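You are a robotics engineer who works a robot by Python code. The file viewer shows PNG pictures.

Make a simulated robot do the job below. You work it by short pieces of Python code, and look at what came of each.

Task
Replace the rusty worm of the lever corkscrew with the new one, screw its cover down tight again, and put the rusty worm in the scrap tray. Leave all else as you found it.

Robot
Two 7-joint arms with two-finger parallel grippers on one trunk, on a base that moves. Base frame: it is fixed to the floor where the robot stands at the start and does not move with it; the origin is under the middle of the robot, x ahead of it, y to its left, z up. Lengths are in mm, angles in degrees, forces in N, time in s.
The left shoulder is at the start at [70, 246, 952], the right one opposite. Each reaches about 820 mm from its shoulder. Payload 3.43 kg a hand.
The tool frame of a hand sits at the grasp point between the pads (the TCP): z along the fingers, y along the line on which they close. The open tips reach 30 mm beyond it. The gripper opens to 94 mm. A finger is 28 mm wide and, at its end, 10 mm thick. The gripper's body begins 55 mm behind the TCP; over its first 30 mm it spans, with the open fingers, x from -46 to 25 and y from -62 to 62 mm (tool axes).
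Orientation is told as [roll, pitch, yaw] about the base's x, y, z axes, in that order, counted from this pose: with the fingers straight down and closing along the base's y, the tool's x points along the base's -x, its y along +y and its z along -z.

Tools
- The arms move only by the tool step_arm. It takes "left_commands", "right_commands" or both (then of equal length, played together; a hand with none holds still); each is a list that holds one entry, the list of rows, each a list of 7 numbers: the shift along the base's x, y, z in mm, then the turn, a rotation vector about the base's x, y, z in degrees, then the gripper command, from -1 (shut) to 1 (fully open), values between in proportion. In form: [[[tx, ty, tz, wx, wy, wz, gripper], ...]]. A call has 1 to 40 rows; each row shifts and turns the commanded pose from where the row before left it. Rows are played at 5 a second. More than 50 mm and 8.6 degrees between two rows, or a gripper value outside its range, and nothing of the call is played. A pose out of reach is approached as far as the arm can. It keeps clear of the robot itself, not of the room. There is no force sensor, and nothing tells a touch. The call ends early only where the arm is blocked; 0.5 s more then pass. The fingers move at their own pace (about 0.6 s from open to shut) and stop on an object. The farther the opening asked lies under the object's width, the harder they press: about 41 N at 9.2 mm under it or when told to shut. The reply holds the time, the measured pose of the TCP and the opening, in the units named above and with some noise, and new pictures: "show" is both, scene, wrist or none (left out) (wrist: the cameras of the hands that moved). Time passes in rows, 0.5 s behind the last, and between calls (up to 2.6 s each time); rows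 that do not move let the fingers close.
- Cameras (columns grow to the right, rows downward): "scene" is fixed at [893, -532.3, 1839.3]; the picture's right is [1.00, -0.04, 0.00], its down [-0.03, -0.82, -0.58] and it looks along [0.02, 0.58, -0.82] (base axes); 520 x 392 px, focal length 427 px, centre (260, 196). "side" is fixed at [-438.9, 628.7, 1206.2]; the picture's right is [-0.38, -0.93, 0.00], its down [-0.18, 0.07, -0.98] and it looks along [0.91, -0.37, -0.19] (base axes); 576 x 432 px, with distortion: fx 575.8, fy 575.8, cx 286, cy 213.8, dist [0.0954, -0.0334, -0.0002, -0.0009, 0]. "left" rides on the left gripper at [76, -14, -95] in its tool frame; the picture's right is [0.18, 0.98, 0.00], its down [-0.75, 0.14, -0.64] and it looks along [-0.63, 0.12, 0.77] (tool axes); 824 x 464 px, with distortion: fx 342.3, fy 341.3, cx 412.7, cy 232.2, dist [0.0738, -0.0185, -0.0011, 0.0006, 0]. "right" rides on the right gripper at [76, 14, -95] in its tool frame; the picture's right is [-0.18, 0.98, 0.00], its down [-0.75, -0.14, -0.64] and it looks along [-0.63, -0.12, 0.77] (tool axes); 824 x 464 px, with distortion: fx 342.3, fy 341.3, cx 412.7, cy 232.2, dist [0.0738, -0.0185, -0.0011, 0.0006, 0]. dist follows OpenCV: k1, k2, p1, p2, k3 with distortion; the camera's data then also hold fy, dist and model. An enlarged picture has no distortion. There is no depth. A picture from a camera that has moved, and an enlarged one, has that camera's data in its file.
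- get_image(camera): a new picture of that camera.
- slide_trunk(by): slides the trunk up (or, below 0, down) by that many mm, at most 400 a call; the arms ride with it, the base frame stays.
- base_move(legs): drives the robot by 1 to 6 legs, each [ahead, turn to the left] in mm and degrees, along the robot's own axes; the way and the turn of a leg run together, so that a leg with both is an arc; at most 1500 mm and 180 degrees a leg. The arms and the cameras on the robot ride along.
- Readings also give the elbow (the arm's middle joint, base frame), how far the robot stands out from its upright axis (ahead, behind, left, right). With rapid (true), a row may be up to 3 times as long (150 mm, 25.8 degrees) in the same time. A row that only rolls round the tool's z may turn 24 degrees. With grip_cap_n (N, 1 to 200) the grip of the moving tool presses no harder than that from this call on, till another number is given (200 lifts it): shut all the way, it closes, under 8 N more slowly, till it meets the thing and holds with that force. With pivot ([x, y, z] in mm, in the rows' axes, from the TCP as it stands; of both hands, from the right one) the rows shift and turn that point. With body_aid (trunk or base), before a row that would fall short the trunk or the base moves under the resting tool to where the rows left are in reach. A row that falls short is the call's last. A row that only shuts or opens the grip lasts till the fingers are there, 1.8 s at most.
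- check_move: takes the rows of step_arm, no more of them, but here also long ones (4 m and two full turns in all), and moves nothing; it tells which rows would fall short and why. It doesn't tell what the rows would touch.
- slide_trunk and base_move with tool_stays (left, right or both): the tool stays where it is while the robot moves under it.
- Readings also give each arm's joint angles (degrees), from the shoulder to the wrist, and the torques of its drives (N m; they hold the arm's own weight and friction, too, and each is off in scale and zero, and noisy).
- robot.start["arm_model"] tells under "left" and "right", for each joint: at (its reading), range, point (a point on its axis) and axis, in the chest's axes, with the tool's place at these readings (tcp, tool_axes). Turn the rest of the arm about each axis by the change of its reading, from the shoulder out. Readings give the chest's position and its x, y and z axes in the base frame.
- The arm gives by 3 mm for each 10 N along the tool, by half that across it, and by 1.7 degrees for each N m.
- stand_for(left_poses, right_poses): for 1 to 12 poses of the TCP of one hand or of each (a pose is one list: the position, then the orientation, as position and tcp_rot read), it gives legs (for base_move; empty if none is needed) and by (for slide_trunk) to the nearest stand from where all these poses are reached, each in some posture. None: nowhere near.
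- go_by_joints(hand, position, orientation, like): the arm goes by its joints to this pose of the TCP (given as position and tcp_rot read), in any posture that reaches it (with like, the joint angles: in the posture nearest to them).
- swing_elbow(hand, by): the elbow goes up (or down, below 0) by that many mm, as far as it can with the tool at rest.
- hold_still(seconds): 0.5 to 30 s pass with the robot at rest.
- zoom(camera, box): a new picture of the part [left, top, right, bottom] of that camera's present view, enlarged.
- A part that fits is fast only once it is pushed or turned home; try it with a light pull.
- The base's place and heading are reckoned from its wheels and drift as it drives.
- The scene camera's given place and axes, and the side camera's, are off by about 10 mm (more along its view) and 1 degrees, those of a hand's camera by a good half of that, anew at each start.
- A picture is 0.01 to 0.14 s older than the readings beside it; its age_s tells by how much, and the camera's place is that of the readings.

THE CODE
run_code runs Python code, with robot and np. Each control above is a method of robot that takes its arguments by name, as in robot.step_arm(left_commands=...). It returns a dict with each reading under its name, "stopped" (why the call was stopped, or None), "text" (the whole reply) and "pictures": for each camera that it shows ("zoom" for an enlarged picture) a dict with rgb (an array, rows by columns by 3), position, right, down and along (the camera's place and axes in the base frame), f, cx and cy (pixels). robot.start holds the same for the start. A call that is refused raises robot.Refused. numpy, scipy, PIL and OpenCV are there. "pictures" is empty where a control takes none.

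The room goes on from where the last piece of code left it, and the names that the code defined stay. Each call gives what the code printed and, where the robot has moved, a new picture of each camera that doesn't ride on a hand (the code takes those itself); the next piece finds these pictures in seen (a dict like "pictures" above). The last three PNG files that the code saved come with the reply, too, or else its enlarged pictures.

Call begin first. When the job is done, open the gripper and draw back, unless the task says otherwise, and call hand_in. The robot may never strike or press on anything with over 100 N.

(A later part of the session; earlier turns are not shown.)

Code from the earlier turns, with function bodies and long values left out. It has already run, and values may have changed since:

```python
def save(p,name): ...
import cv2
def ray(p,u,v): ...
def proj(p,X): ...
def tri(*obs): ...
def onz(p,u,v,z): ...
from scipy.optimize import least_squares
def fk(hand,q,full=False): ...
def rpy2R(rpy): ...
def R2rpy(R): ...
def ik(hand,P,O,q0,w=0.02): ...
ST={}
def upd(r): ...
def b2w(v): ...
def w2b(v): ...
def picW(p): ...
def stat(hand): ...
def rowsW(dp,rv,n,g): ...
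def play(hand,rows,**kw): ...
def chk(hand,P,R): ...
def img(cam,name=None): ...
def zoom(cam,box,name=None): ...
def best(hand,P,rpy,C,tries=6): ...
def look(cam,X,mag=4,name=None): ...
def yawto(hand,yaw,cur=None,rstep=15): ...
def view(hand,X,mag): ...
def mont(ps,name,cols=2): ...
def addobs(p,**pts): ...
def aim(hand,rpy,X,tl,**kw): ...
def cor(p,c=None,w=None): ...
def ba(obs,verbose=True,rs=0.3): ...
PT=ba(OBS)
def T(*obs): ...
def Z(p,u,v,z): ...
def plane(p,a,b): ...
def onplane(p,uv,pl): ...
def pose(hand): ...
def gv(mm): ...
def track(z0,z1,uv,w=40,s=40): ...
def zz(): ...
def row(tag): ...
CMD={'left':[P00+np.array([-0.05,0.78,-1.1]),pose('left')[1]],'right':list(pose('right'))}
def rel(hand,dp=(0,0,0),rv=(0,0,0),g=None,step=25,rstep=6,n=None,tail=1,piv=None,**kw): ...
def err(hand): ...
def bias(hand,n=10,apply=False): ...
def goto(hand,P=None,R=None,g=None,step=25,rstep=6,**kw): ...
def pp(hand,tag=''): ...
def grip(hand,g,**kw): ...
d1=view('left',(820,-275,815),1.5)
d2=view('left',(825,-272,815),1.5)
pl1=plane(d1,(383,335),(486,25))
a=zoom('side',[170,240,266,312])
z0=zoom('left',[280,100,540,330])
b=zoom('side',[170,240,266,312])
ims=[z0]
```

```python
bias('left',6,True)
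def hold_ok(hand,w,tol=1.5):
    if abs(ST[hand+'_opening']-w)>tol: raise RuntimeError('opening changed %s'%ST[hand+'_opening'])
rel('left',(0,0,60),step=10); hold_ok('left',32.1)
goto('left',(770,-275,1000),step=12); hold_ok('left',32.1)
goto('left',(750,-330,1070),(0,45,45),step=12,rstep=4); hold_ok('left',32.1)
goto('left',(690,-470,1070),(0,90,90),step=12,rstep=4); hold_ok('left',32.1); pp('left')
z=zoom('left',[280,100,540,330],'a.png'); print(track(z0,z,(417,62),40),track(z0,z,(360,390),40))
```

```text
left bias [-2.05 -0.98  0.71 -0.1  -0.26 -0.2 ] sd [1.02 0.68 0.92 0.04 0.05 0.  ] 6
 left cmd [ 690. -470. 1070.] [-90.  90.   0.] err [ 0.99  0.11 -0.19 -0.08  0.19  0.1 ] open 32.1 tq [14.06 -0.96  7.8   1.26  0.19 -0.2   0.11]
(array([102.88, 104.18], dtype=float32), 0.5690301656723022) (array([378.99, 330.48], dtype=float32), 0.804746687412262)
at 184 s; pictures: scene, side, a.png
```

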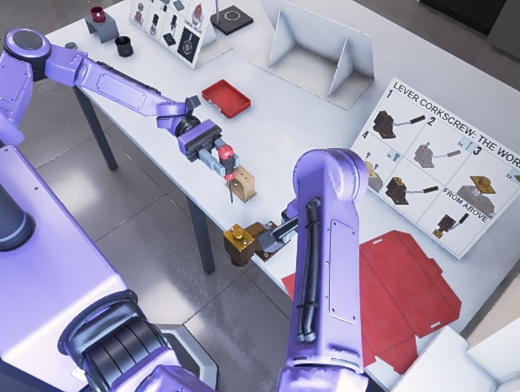

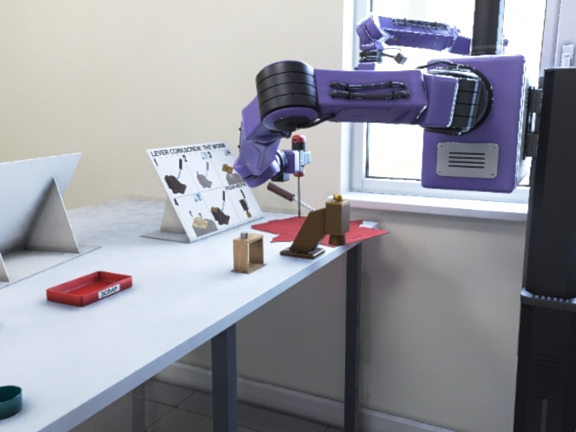

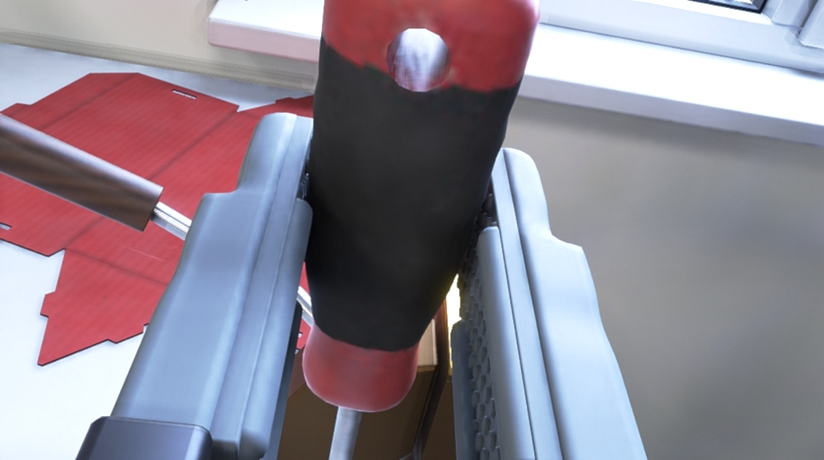

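```python
SD=np.array([690,-485.5,1030.])
goto('right',(650,-690,1180),(0,-10,45),rstep=7)
goto('right',(690,-630,1130),(0,-20,90),rstep=7); pp('right')
h1=view('right',SD,1.3); save(h1,'a.png')
goto('right',(600,-610,1150),(0,-15,45),rstep=7)
goto('right',(580,-520,1140),(0,-15,15),rstep=7); pp('right')
h2=view('right',SD,1.3); save(h2,'b.png')
zoom('side',[255,125,350,225],'c.png');
```

```text
right cmd [ 690. -630. 1130.] [  0. -20.  90.] err [ 1.1  -1.6   0.2   0.   -0.28 -0.  ] open 94.0 tq [13.06 -1.58  8.12 -2.62  0.04  0.39 -0.11]
 right cmd [ 580. -520. 1140.] [  0. -15.  15.] err [-0.15 -2.58  0.8  -0.21  0.05 -0.15] open 94.0 tq [ 8.34  3.4   4.95 -5.65 -0.41  0.15 -0.22]
at 193 s; pictures: scene, side, a.png, b.png, c.png
```

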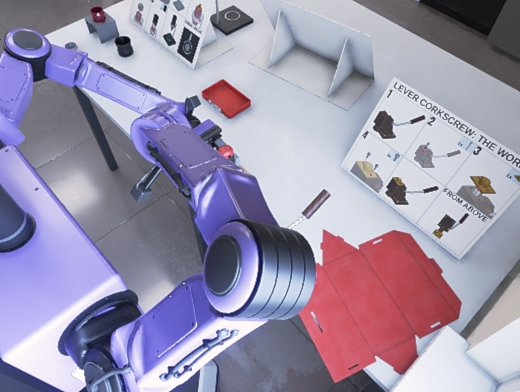

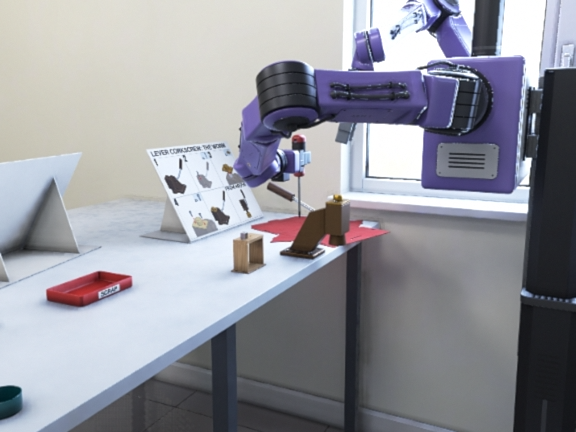

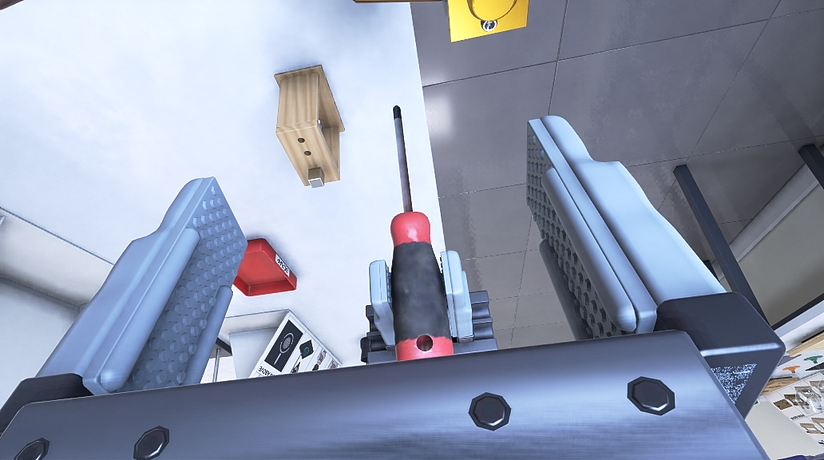

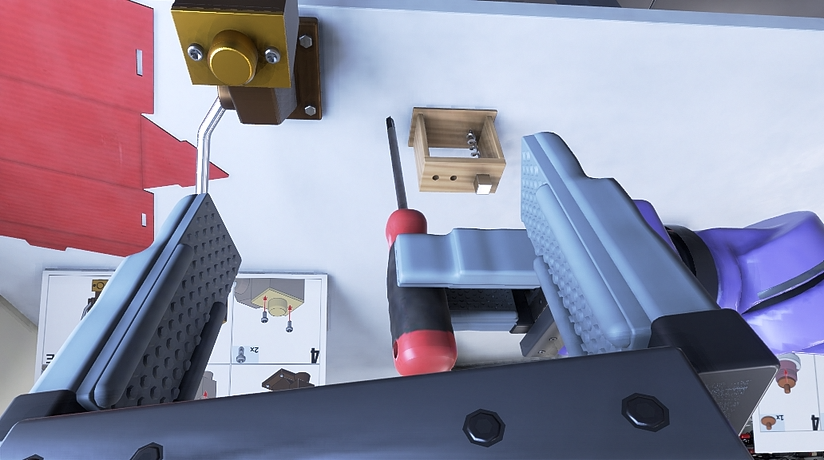

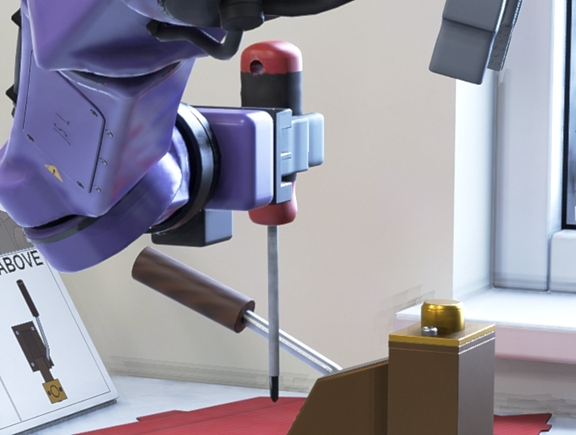

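```python
pl1=plane(h1,(396.5,106),(424,345)); 
print(plane(h1,(396.5,106),(408.5,212))[0],pl1[0])
for uv in [(390,117),(402.5,208),(406,228),(421,310),(424,345)]: print(uv,onplane(h2,uv,pl1))
print(T((h1,396.5,106),(h2,390,117)))
tip=T((h1,396.5,106),(h2,390,117))[0]
a=look('right',tip+[0,0,15],6,'a.png')
p=img('side'); print(proj(p,tip))
zoom('side',[280,190,320,222],'b.png');
```

```text
[ 1.   -0.06  0.01] [ 1.   -0.05  0.01]
(390, 117) [ 691.25 -493.07  920.75]
(402.5, 208) [ 690.19 -490.07 1015.33]
(406, 228) [ 690.03 -489.07 1032.09]
(421, 310) [ 689.49 -485.23 1090.29]
(424, 345) [ 689.19 -485.64 1111.06]
(array([ 690.98, -492.93,  921.74]), array([0.43, 0.43]))
[300.82 216.26]
at 193 s; pictures: a.png, b.png
```

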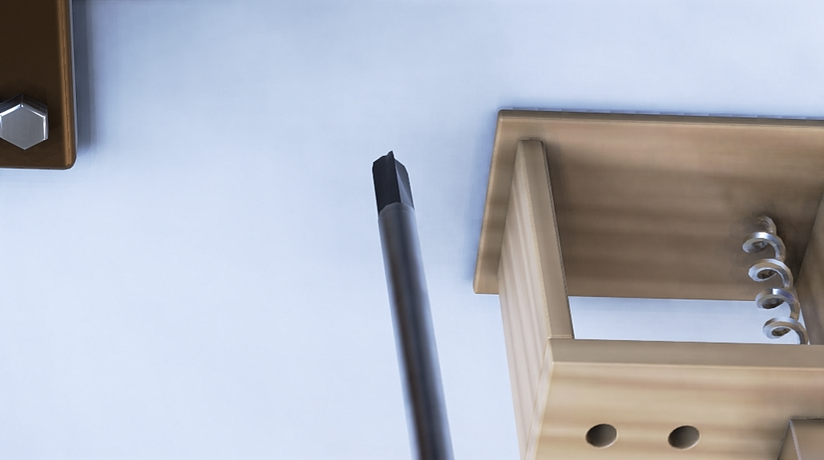

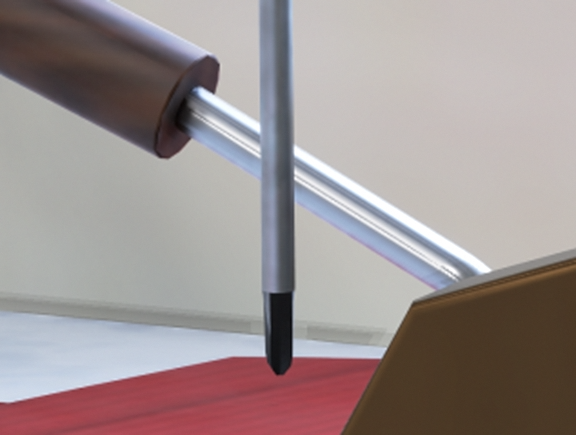

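```python
bias('right',4,True)
HC=np.array([689.5,-486.6,1090.])
rel('left',rv=(2.2,0.55,0),piv=HC-CMD['left'][0]); pp('left')
goto('right',(600,-540,1200),(0,0,45),g=gv(64),rstep=7)
goto('right',(689.5,-486.6,1200),(0,0,90),rstep=7); pp('right')
goto('right',(689.5,-486.6,1135),step=10); pp('right')
img('right','a.png'); zoom('side',[255,105,350,205],'b.png'); img('left','c.png');
```

```text
right bias [ 0.89 -2.19  0.38 -0.02  0.01 -0.1 ] sd [0.61 0.44 0.27 0.13 0.2  0.07] 4
 left cmd [ 689.81 -469.24 1070.65] [ 14.04  87.73 104.04] err [ 0.6  -2.12  1.47 -0.02  0.17  0.1 ] open 32.3 tq [14.2  -1.62  7.09  0.75  0.17 -0.32  0.04]
 right cmd [ 689.5 -486.6 1200. ] [ 0.  0. 90.] err [ 0.29 -0.95 -0.5   0.1  -0.1  -0.1 ] open 63.8 tq [14.6   3.89  7.2  -3.79 -0.18  0.14 -0.13]
 right cmd [ 689.5 -486.6 1135. ] [ 0.  0. 90.] err [ 1.79  0.53 -1.9   0.1  -0.1  -0.2 ] open 63.8 tq [14.57  2.34  7.72 -3.21 -0.1   0.14 -0.18]
at 199 s; pictures: scene, side, a.png, b.png, c.png
```

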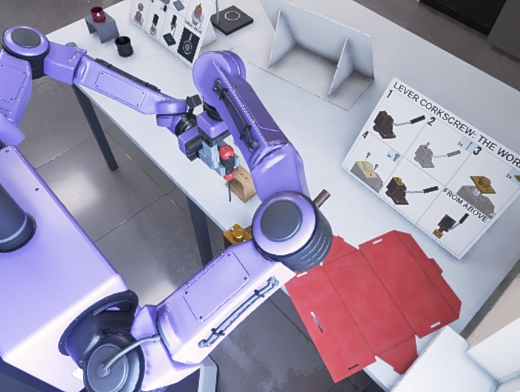

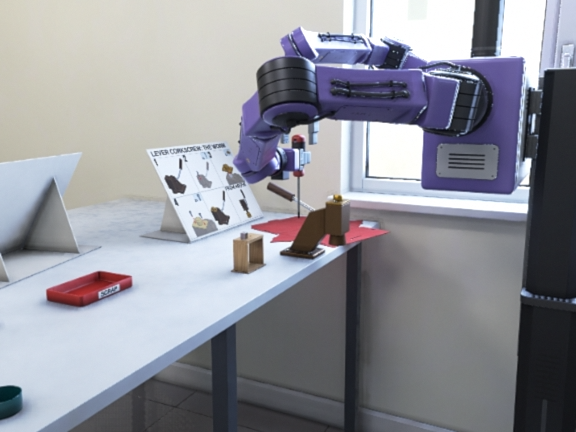

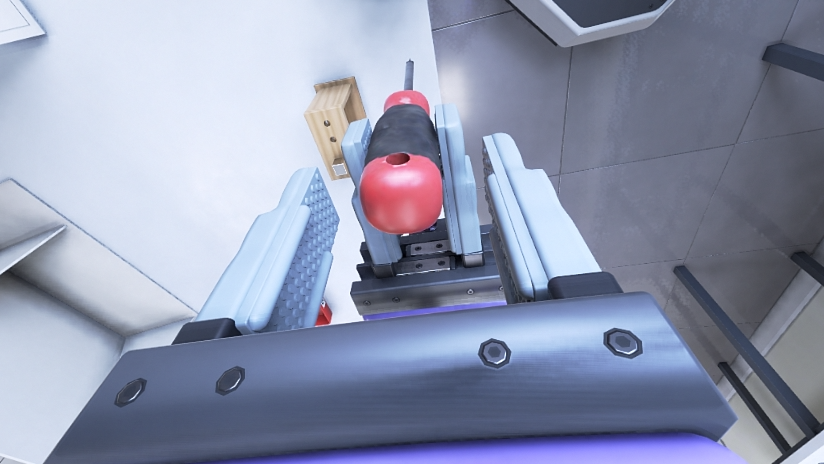

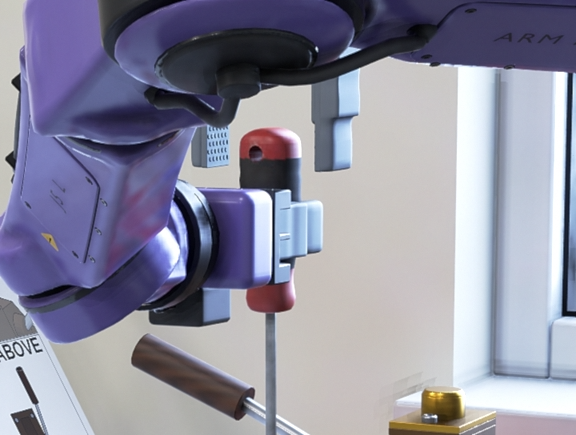

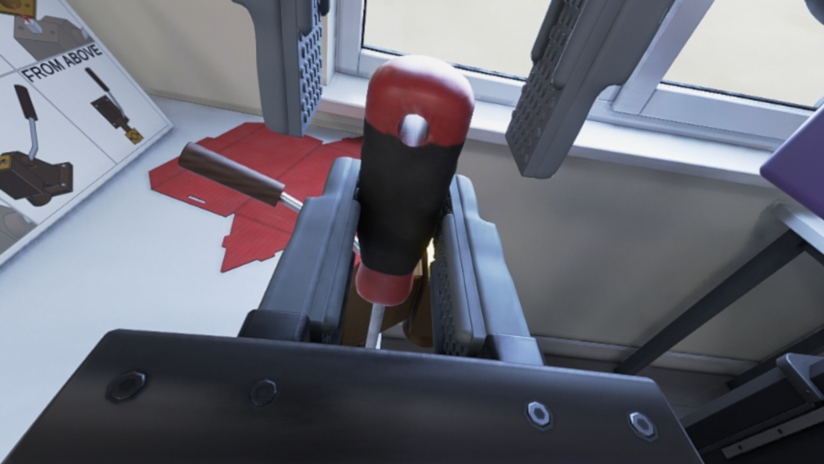

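```python
def draw(p,segs=(),pts=(),col=(0,255,0)):
    q=cor(p); im=np.ascontiguousarray(p['rgb']).copy()
    for a,b in segs:
        a,b=np.array(a,float),np.array(b,float); L=[proj(q,a+(b-a)*s) for s in np.linspace(0,1,8)]
        cv2.polylines(im,[np.round(np.array(L)*16).astype(np.int32)],False,col,1,cv2.LINE_AA,4)
    for a in pts:
        u=proj(q,a); cv2.circle(im,tuple(np.round(u*16).astype(int)),32,(255,0,255),1,cv2.LINE_AA,4)
    return im
def fingers(hand):
    P,R=CMD[hand]; w=ST[hand+'_opening']/2; S=[]
    for s in(-1,1):
        c=[P+R@np.array([x,s*w,z]) for x,z in[(-14,-20),(-14,30),(14,30),(14,-20)]]
        S+=list(zip(c[:-1],c[1:]))
    return S
def camz(cam,box):
    z=zoom(cam,box); z['cam']=cam; return z
ax=[((689.5,-486.6,921),(689.5,-486.6,1130))]
a=camz('left',[220,0,620,260]); b=camz('right',[230,40,600,300])
mont([draw(a,fingers('right')+fingers('left')+ax),draw(b,fingers('right')+fingers('left')+ax)],'a.png',1)
```

```text
at 199 s; pictures: a.png
```

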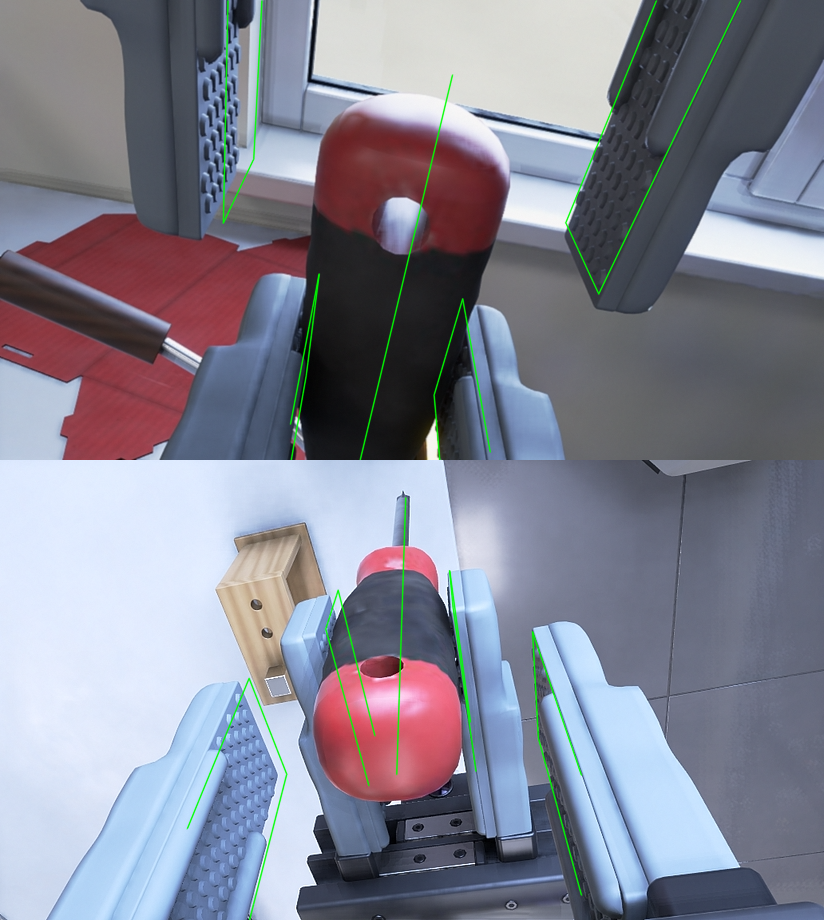

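```python
goto('right',(689.5,-486.6,1120),step=5); pp('right')
a=camz('left',[220,40,620,300])
grip('right',gv(42)); grip('right',-1); pp('right'); pp('left')
b=camz('left',[220,40,620,300]); mont([a,b],'a.png',1)
HO={'left':[c.copy() for c in CMD['left']],'right':[c.copy() for c in CMD['right']]}
zoom('side',[255,105,350,205],'b.png');
```

```text
right cmd [ 689.5 -486.6 1120. ] [ 0.  0. 90.] err [ 1.75  0.95 -0.8   0.1  -0.1  -0.2 ] open 63.8 tq [14.16  2.44  7.73 -3.18 -0.14  0.09 -0.19]
 right cmd [ 689.5 -486.6 1120. ] [ 0.  0. 90.] err [-0.3   0.06 -0.7   0.1  -0.2  -0.2 ] open 32.0 tq [14.21  1.89  8.33 -2.1   0.6   0.27 -0.22]
 left cmd [ 689.81 -469.24 1070.65] [ 14.04  87.73 104.04] err [ 0.07 -0.11  0.87 -0.17 -0.03 -0.5 ] open 32.3 tq [14.45 -0.61  8.55 -0.7   0.52  0.31  0.2 ]
at 202 s; pictures: scene, side, a.png, b.png
```

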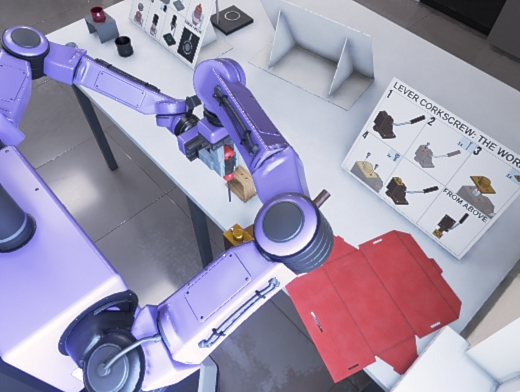

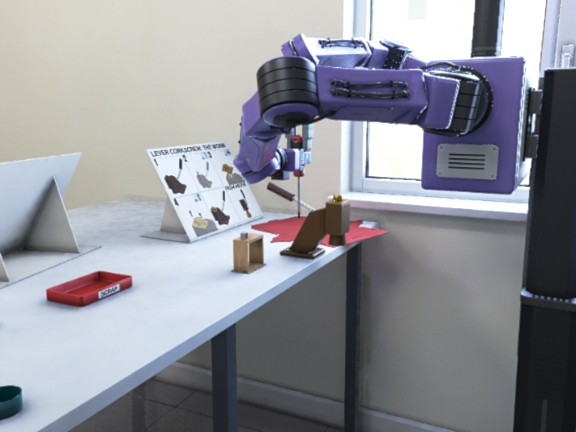

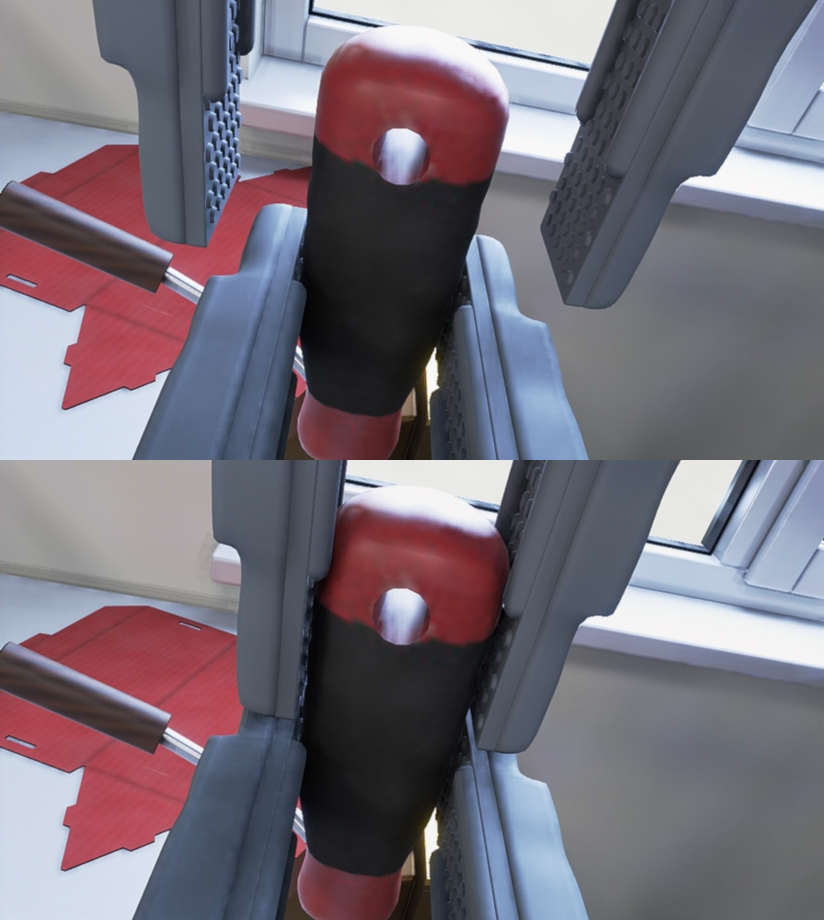

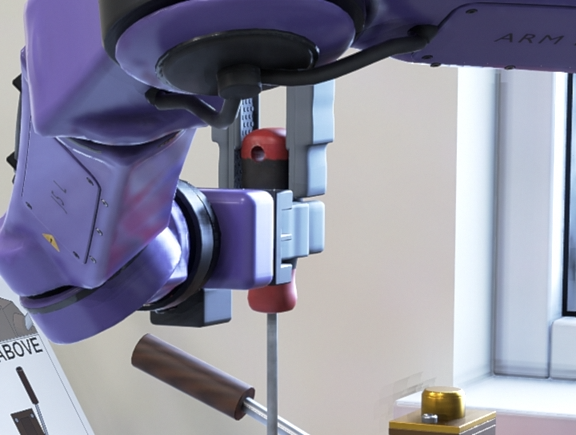

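```python
r0=camz('right',[330,20,490,240])
grip('left',gv(60)); upd(robot.hold_still(seconds=3)); pp('right'); hold_ok('right',32)
r1=camz('right',[330,20,490,240])
rel('left',(0,90,0),step=12,g=gv(70)); pp('left'); hold_ok('right',32)
r2=camz('right',[330,20,490,240])
mont([r0,r1,r2],'a.png',1); img('left','b.png');
```

```text
right cmd [ 689.5 -486.6 1120. ] [ 0.  0. 90.] err [ 0.99 -0.11 -0.7   0.1  -0.1  -0.1 ] open 32.0 tq [14.89  2.76  8.24 -3.22 -0.07  0.06 -0.18]
 left cmd [ 689.81 -379.24 1070.65] [ 14.04  87.73 104.04] err [ 0.24 -0.44 -0.43 -0.27 -0.03 -0.3 ] open 70.0 tq [11.89 -2.1   7.18  0.29  0.3  -0.1   0.05]
at 208 s; pictures: scene, side, a.png, b.png
```

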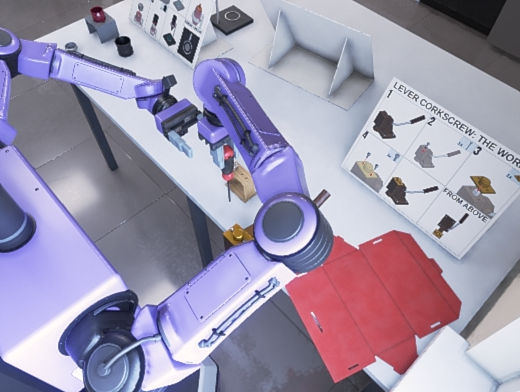

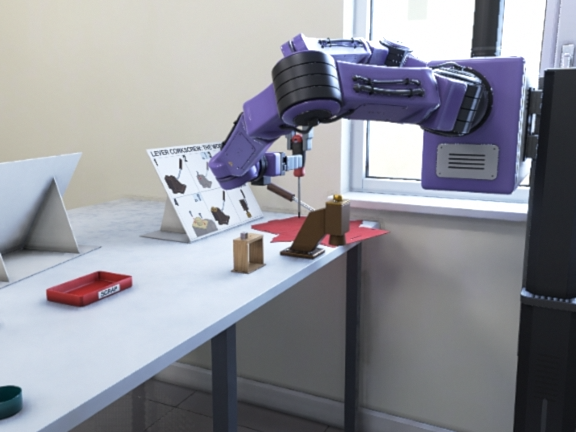

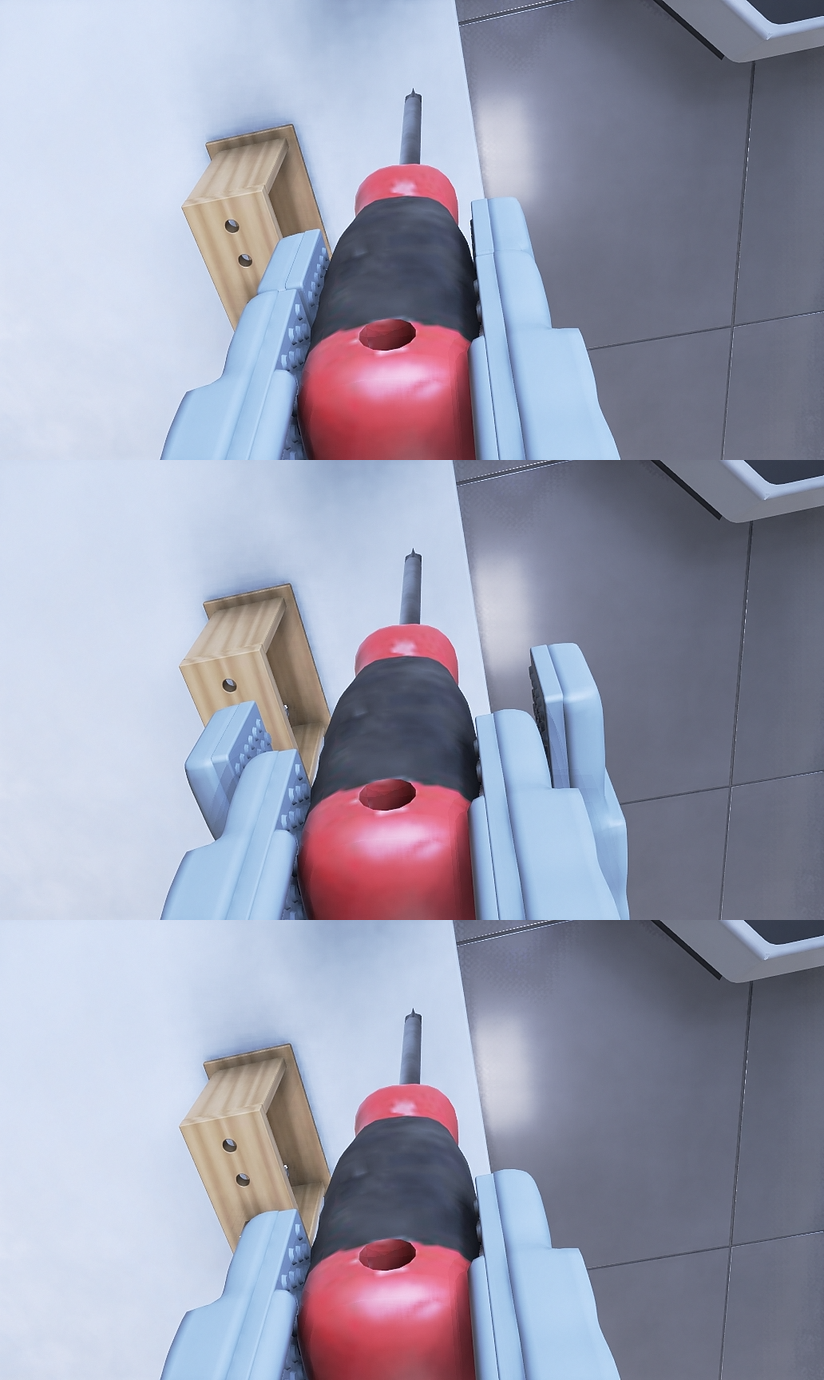

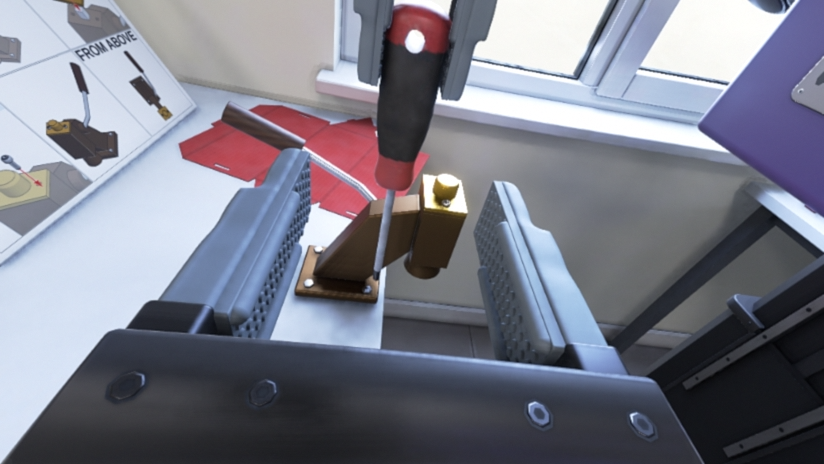

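```python
goto('right',(689.5,-486.6,1200),step=12); goto('right',(629,-591,1190),step=12); pp('right'); hold_ok('right',32)
WATCH=(np.array([735,-485,1000.]),(0,90,45))
chk('left',*WATCH)
goto('left',(735,-420,1040),(0,90,65),g=1,step=15); goto('left',*WATCH,step=12); pp('left'); stat('left')
img('left','a.png'); a=look('left',(629,-591,975),4,'b.png')
```

```text
right cmd [ 629. -591. 1190.] [ 0.  0. 90.] err [ 0.84  0.89 -1.    0.1  -0.1  -0.1 ] open 32.0 tq [12.5   0.11  7.15 -4.54 -0.03  0.01 -0.17]
every row is in reach
 left cmd [ 735. -485. 1000.] [-45.  90.   0.] err [ 2.23  0.98 -0.09  0.16  0.37  0.  ] open 93.9 tq [18.33 -0.72  4.3  -1.22  0.56  0.42  0.05]
left P [ 737.23 -484.02  999.91] rpy [111.4  89.6 156.4] open 93.9 q [  78.5    8.3   65.5   35.1   59.5 -137.8  117.3] tq [18.33 -0.72  4.3  -1.22  0.56  0.42  0.05]
at 217 s; pictures: scene, side, a.png, b.png
```

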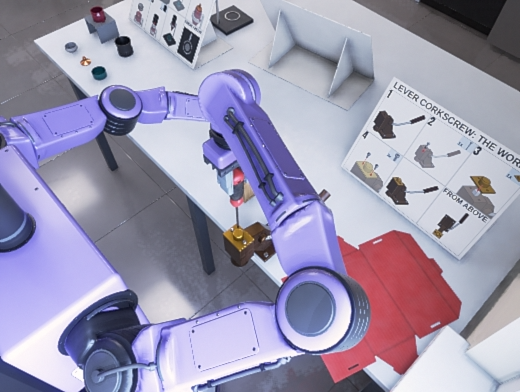

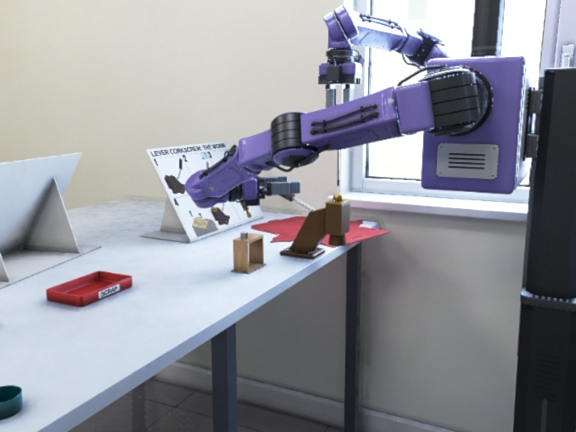

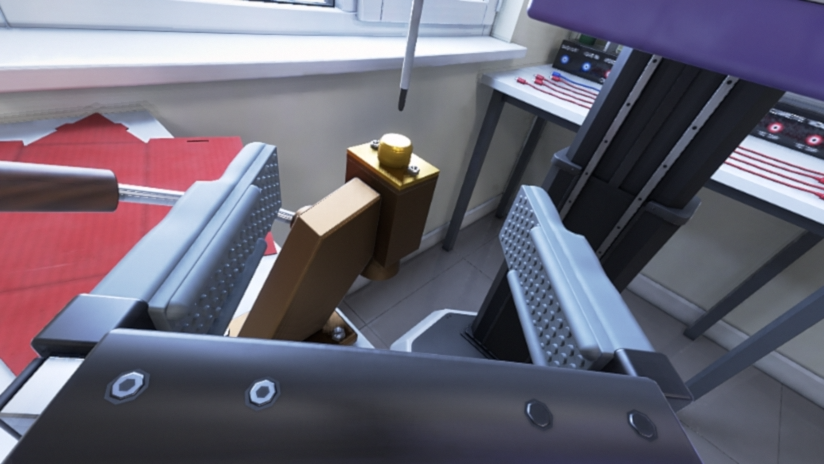

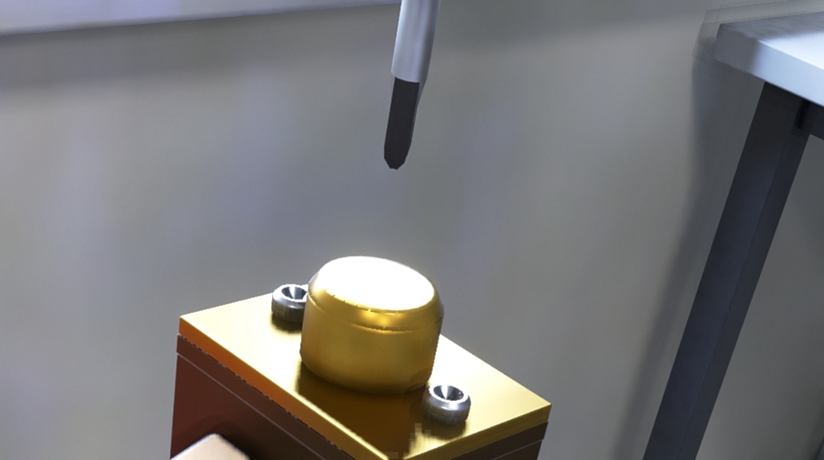

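```python
BOXT=[332,75,469,152]
ims=[];rims=[]
def tipview():
    upd(robot.hold_still(seconds=0.5)); z=camz('left',BOXT); z['R']=[c.copy() for c in CMD['right']]; z['rd']=pose('right'); return z
rel('right',rv=(0,0,-90),rstep=8); pp('right'); 
for k in range(4):
    ims.append(tipview()); rims.append(camz('right',[340,20,477,97])); stat('right'); print(b2w(ST['right_elbow']))
    if k<3: rel('right',rv=(0,0,90),rstep=8)
mont([i['rgb'][:,262:562] for i in ims],'a.png',4); mont([i['rgb'][:,162:662] for i in rims],'b.png',2)
print(ST["right joints allow a turn about the tool's z of"])
```

```text
right cmd [ 629. -591. 1190.] [0. 0. 0.] err [-0.14 -0.12 -0.5  -0.2   0.1   0.  ] open 32.0 tq [10.97  0.59  5.85 -5.92 -0.06  0.12 -0.16]
right P [ 630.18 -591.57 1190.9 ] rpy [-0.2  0.1 -0. ] open 32.0 q [148.1  30.2  58.3 110.3 -14.1 -95.9  90.6] tq [10.38  0.89  5.64 -5.86 -0.17  0.12 -0.19]
[ 454.65 -875.59 1415.6 ]
right P [ 630.56 -591.89 1190.7 ] rpy [-0.  -0.1 89.7] open 32.0 q [ 127.5   36.9   80.2  110.4  -20.5 -112.9   19.2] tq [12.43  0.49  7.22 -4.29 -0.1   0.09 -0.15]
[ 502.04 -901.26 1352.9 ]
right P [ 630.05 -591.73 1190.5 ] rpy [   0.    0. -180.] open 32.0 q [ 106.9   36.4  102.3  110.3  -19.2 -133.8  -51.7] tq [13.23  1.04  7.65 -2.48 -0.13  0.07 -0.16]
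[ 538.72 -898.62 1280.7 ]
right P [ 628.93 -590.26 1189.1 ] rpy [ -0.   -0.1 -89.8] open 31.9 q [ 100.2   35.   109.1  110.5  -17.1 -142.  -134.3] tq [13.41  0.59  7.92 -1.77 -0.11  0.08 -0.12]
[ 547.61 -896.42 1257.1 ]
[360.0, -50.0]
at 230 s; pictures: scene, side, a.png, b.png
```

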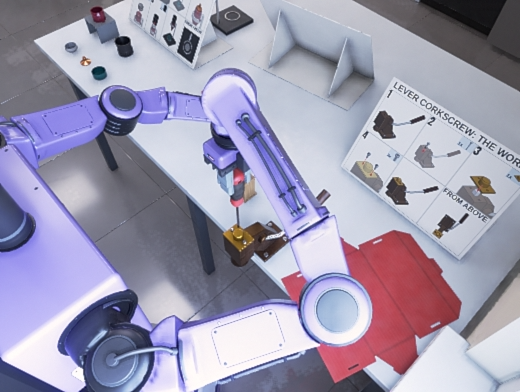

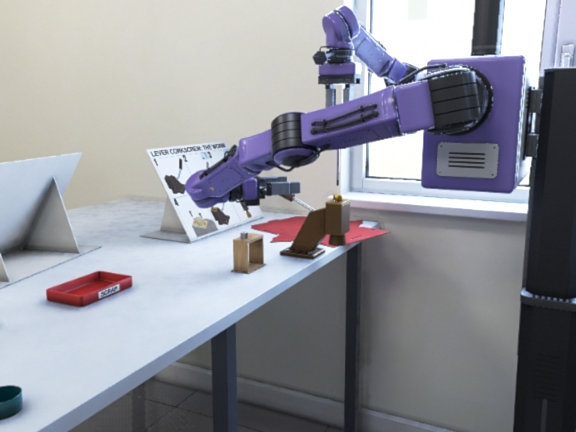

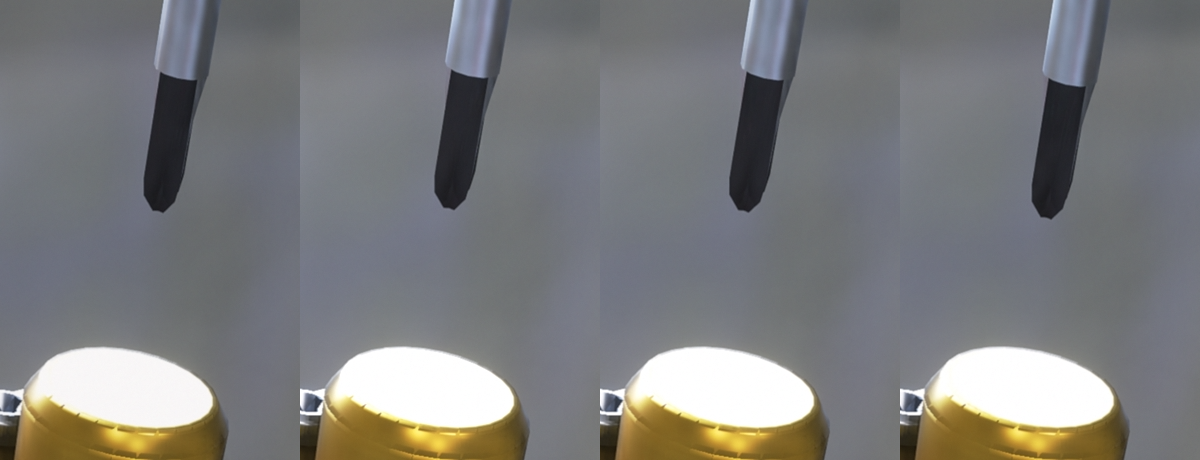

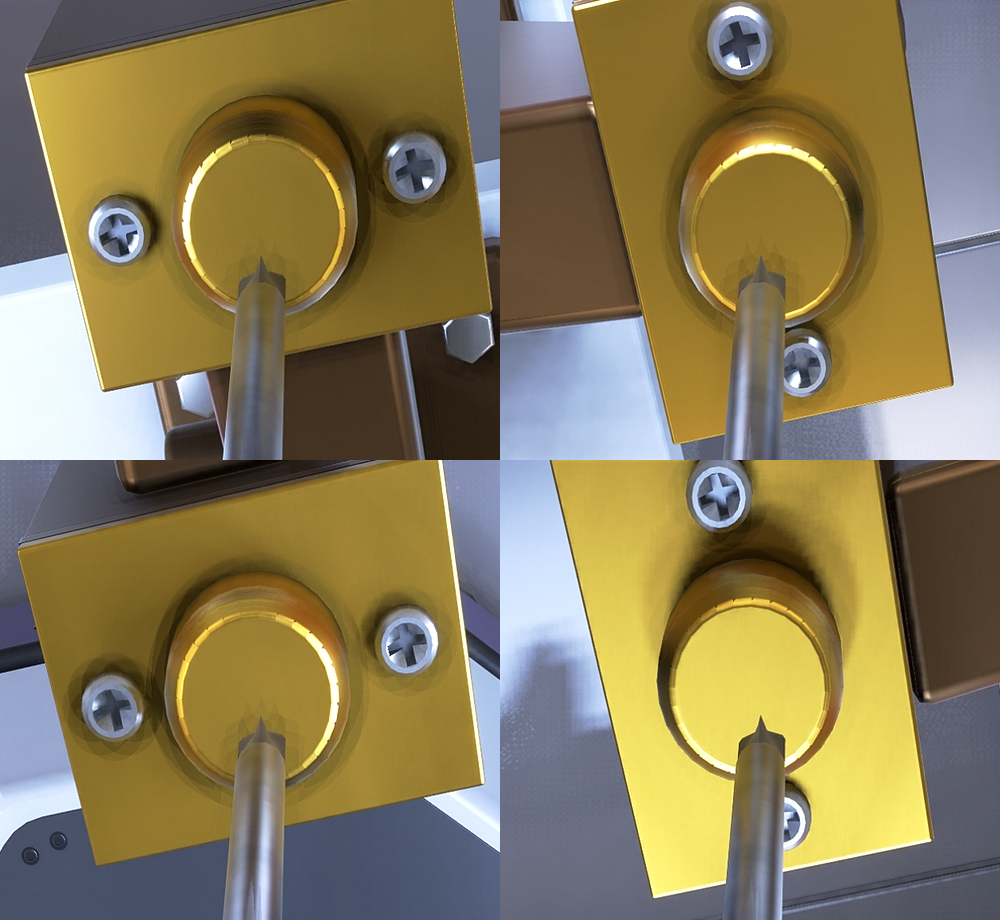

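```python
def pnp(p,pts,verbose=True):
    q=dict(cor(p)); p0=q['position'].copy()
    def f(d):
        q['position']=p0+d
        return np.r_[np.ravel([(proj(q,PT[k] if isinstance(k,str) else k)-uv)/q['f']*np.linalg.norm((PT[k] if isinstance(k,str) else k)-p0) for k,uv in pts])/0.15,d/1.0]
    s=least_squares(f,np.zeros(3)); q['position']=p0+s.x
    if verbose: print('shift',s.x,'res',np.abs(s.fun[:-3]).max()*0.15)
    return q
aq=pnp(a,[('D',(179,319)),('B',(551,405)),('C',(396,456)),('S1',(291,293)),('S2',(447,395))])
LSH=aq['position']-cor(a)['position']
def shifted(p,sh):
    q=dict(cor(p)); q['position']=q['position']+sh; return q
obs=[[('A',(27,72)),('D',(104,390)),('C',(493,313)),('S1',(119,235)),('S2',(414,171))],
     [('S1',(240,43)),('C',(175,444)),('B',(453,386)),('S2',(306,369))],
     [('C',(19,85)),('B',(96,405)),('A',(485,324)),('S2',(112,251)),('S1',(405,184))],
     [('S2',(218,38)),('A',(152,437)),('D',(433,381))]]
tips=[(159,212),(150,209),(145,212),(148,218)]
for k in range(4):
    rq=pnp(rims[k],[(n,(u+162,v)) for n,(u,v) in obs[k]])
    X,e=tri((shifted(ims[k],LSH),tips[k][0]+262,tips[k][1]),(rq,261+162,274))
    P,R=ims[k]['R']; print(X,e,'tool',R.T@(X-P),'world',X-P)
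```

```text
shift [1.62 0.83 1.91] res 1.568657411891455
shift [ 0.56 -0.12  1.37] res 0.3221972797527012
[ 628.94 -591.47  992.23] [0.21 0.21] tool [  0.06  -0.47 197.77] world [  -0.06   -0.47 -197.77]
shift [ 0.87  0.39 -0.09] res 0.44055655841624025
[ 629.78 -592.42  992.2 ] [0.17 0.17] tool [  1.42  -0.78 197.8 ] world [   0.78   -1.42 -197.8 ]
shift [-0.55  0.29  0.52] res 0.6346550621637772
[ 629.93 -592.5   991.82] [0.2 0.2] tool [  0.93   1.5  198.18] world [   0.93   -1.5  -198.18]
shift [ 1.1  -0.34  0.89] res 0.2588227329314852
[ 630.49 -591.66  991.51] [0.03 0.03] tool [ -0.66   1.49 198.49] world [   1.49   -0.66 -198.49]
at 230 s; pictures: none, as the robot has not moved
```

```python
aq=pnp(a,[('D',(179,319)),('B',(551,405)),('S1',(291,293)),('S2',(447,395))]); LSH=aq['position']-cor(a)['position']
WOF=np.array([0.8,-1.0,0]); TIP=np.array([0.44,0.44,198.])
def tipgo(X,yaw=None,**kw):
    P,R=CMD['right']
    if yaw is not None:
        global YAW
        rel('right',rv=(0,0,yaw-YAW),piv=R@TIP,rstep=8); YAW=yaw
        P,R=CMD['right']
    return goto('right',np.array(X)-WOF-R@TIP,**kw)
def tippos(): return CMD['right'][0]+WOF+CMD['right'][1]@TIP
YAW=270.
tipgo((628.06,-569.5,990),yaw=-81); tipgo((628.06,-569.5,960.5),step=8); pp('right'); stat('right')
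BOXS=[330,118,467,195]
def both(name='a.png'):
    l=camz('left',BOXS); r_=camz('right',[345,25,482,102]); mont([l,r_],name,1); return l,r_
l,r_=both()
```

```text
shift [ 0.31 -0.36  1.41] res 0.5407057045245124
 right cmd [ 626.89 -569.   1158.5 ] [  0.   0. -81.] err [ 1.18 -0.96 -0.9   0.17  0.23  0.  ] open 31.9 tq [ 9.85  3.71  3.2  -6.6  -0.17  0.18 -0.21]
right P [ 628.07 -569.97 1157.6 ] rpy [ -0.2   0.2 -81. ] open 31.9 q [159.6  15.4  43.2 111.4  -5.1 -77.9 154.4] tq [ 9.85  3.71  3.2  -6.6  -0.17  0.18 -0.21]
at 242 s; pictures: scene, side, a.png
```

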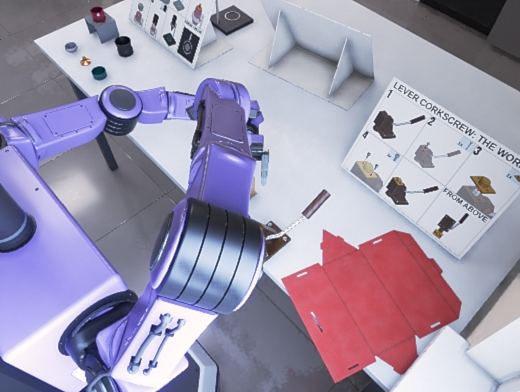

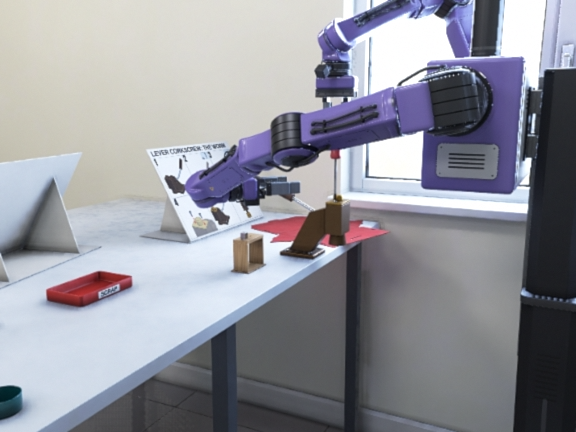

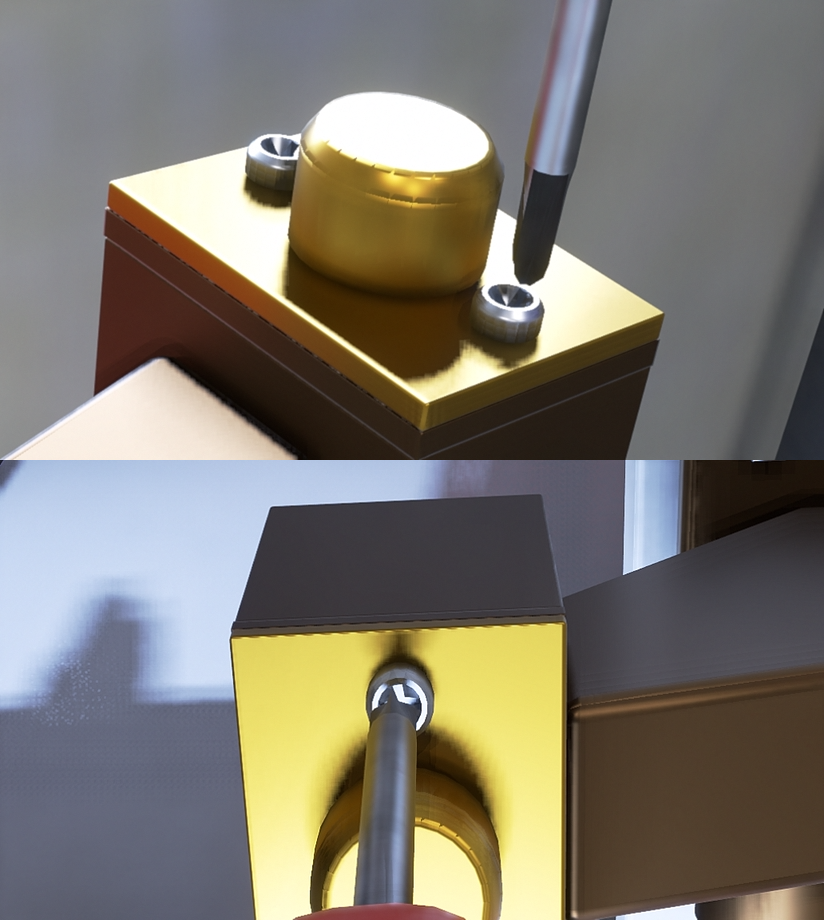

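```python
lq=pnp(l,[('D',(109,182)),('B',(664,312)),('C',(425,402)),('S1',(277,146)),('S2',(511,296))])
rq=pnp(r_,[('B',(230,178)),('C',(567,163)),('S2',(400,248))])
X,e=tri((lq,527,282),(rq,392,255)); print(X,e,X-PT['S2'],tippos())
print(tri((lq,511,296),(rq,400,248)))
big=cv2.resize(r_['rgb'][180:320,320:480],None,fx=5,fy=5,interpolation=cv2.INTER_CUBIC); big2=cv2.resize(l['rgb'][220:360,440:600],None,fx=5,fy=5,interpolation=cv2.INTER_CUBIC)
mont([big,big2],'a.png')
```

```text
shift [1.04 0.09 1.25] res 0.6566422632183967
shift [ 0.41 -0.99 -0.6 ] res 0.10958787477807465
[ 626.74 -569.26  959.42] [0.61 0.61] [-1.32  0.25  2.29] [ 628.06 -569.5   960.5 ]
(array([ 628.05, -569.48,  957.33]), array([0.02, 0.02]))
at 242 s; pictures: a.png
```

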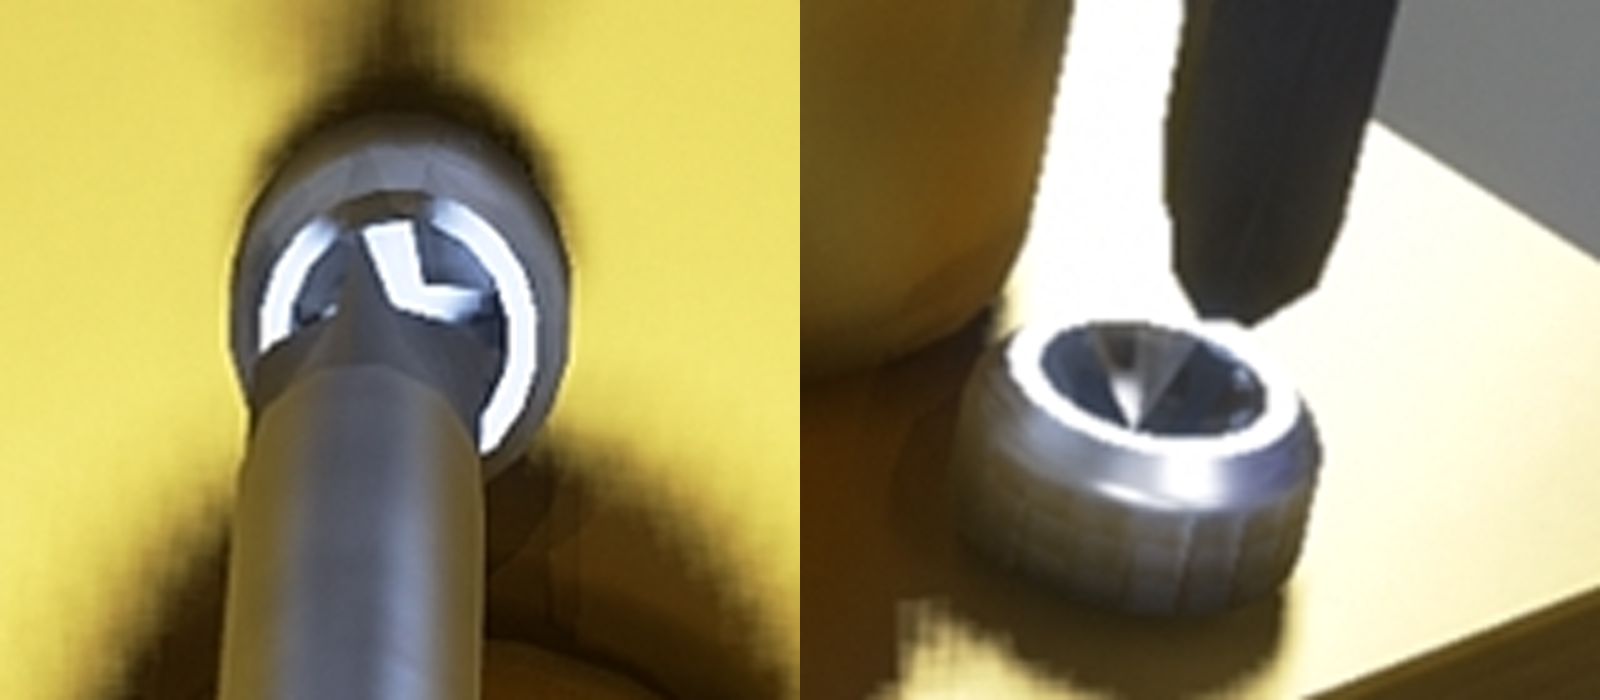

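```python
S2C=np.array([628.06+1.1,-569.5-0.5])
l0=l; seq=[]
for z in (958.5,956.5,954.5,953,951.5):
    tipgo((*S2C,z),step=2,tail=2); l1=camz('left',BOXS); seq.append(l1)
    uv,mx=track(l0,l1,(548,172),30); print(z,uv,round(mx,2)); pp('right')
mont([s['rgb'][100:400,400:650] for s in seq],'a.png',5); camz('right',[345,25,482,102]); save(camz('right',[345,25,482,102]),'b.png')
```

```text
958.5 [534.32 184.68] 0.99
 right cmd [ 627.99 -569.5  1156.5 ] [  0.   0. -81.] err [ 0.41 -1.   -0.1   0.18  0.13  0.  ] open 31.9 tq [ 9.98  3.52  3.47 -6.79 -0.05  0.09 -0.15]
956.5 [531.12 195.83] 0.95
 right cmd [ 627.99 -569.5  1154.5 ] [  0.   0. -81.] err [0.47 1.56 0.2  0.18 0.13 0.  ] open 31.9 tq [ 9.99  3.12  3.28 -6.67 -0.03  0.06 -0.16]
954.5 [527.25 210.95] 0.85
 right cmd [ 627.99 -569.5  1152.5 ] [  0.   0. -81.] err [ 1.56  0.52 -0.4   0.04  0.41  0.  ] open 31.9 tq [ 9.79  3.1   3.44 -7.18 -0.13  0.2  -0.14]
953 [525.63 211.65] 0.85
 right cmd [ 627.99 -569.5  1151.  ] [  0.   0. -81.] err [1.35 0.43 1.1  0.15 0.33 0.  ] open 31.9 tq [ 8.86  2.74  3.12 -6.25  0.01  0.16 -0.19]
951.5 [522.84 213.52] 0.85
 right cmd [ 627.99 -569.5  1149.5 ] [  0.   0. -81.] err [0.98 0.61 2.6  0.17 0.23 0.  ] open 31.9 tq [ 7.74  1.94  2.36 -4.94  0.05  0.21 -0.15]
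at 246 s; pictures: scene, side, a.png, b.png
```

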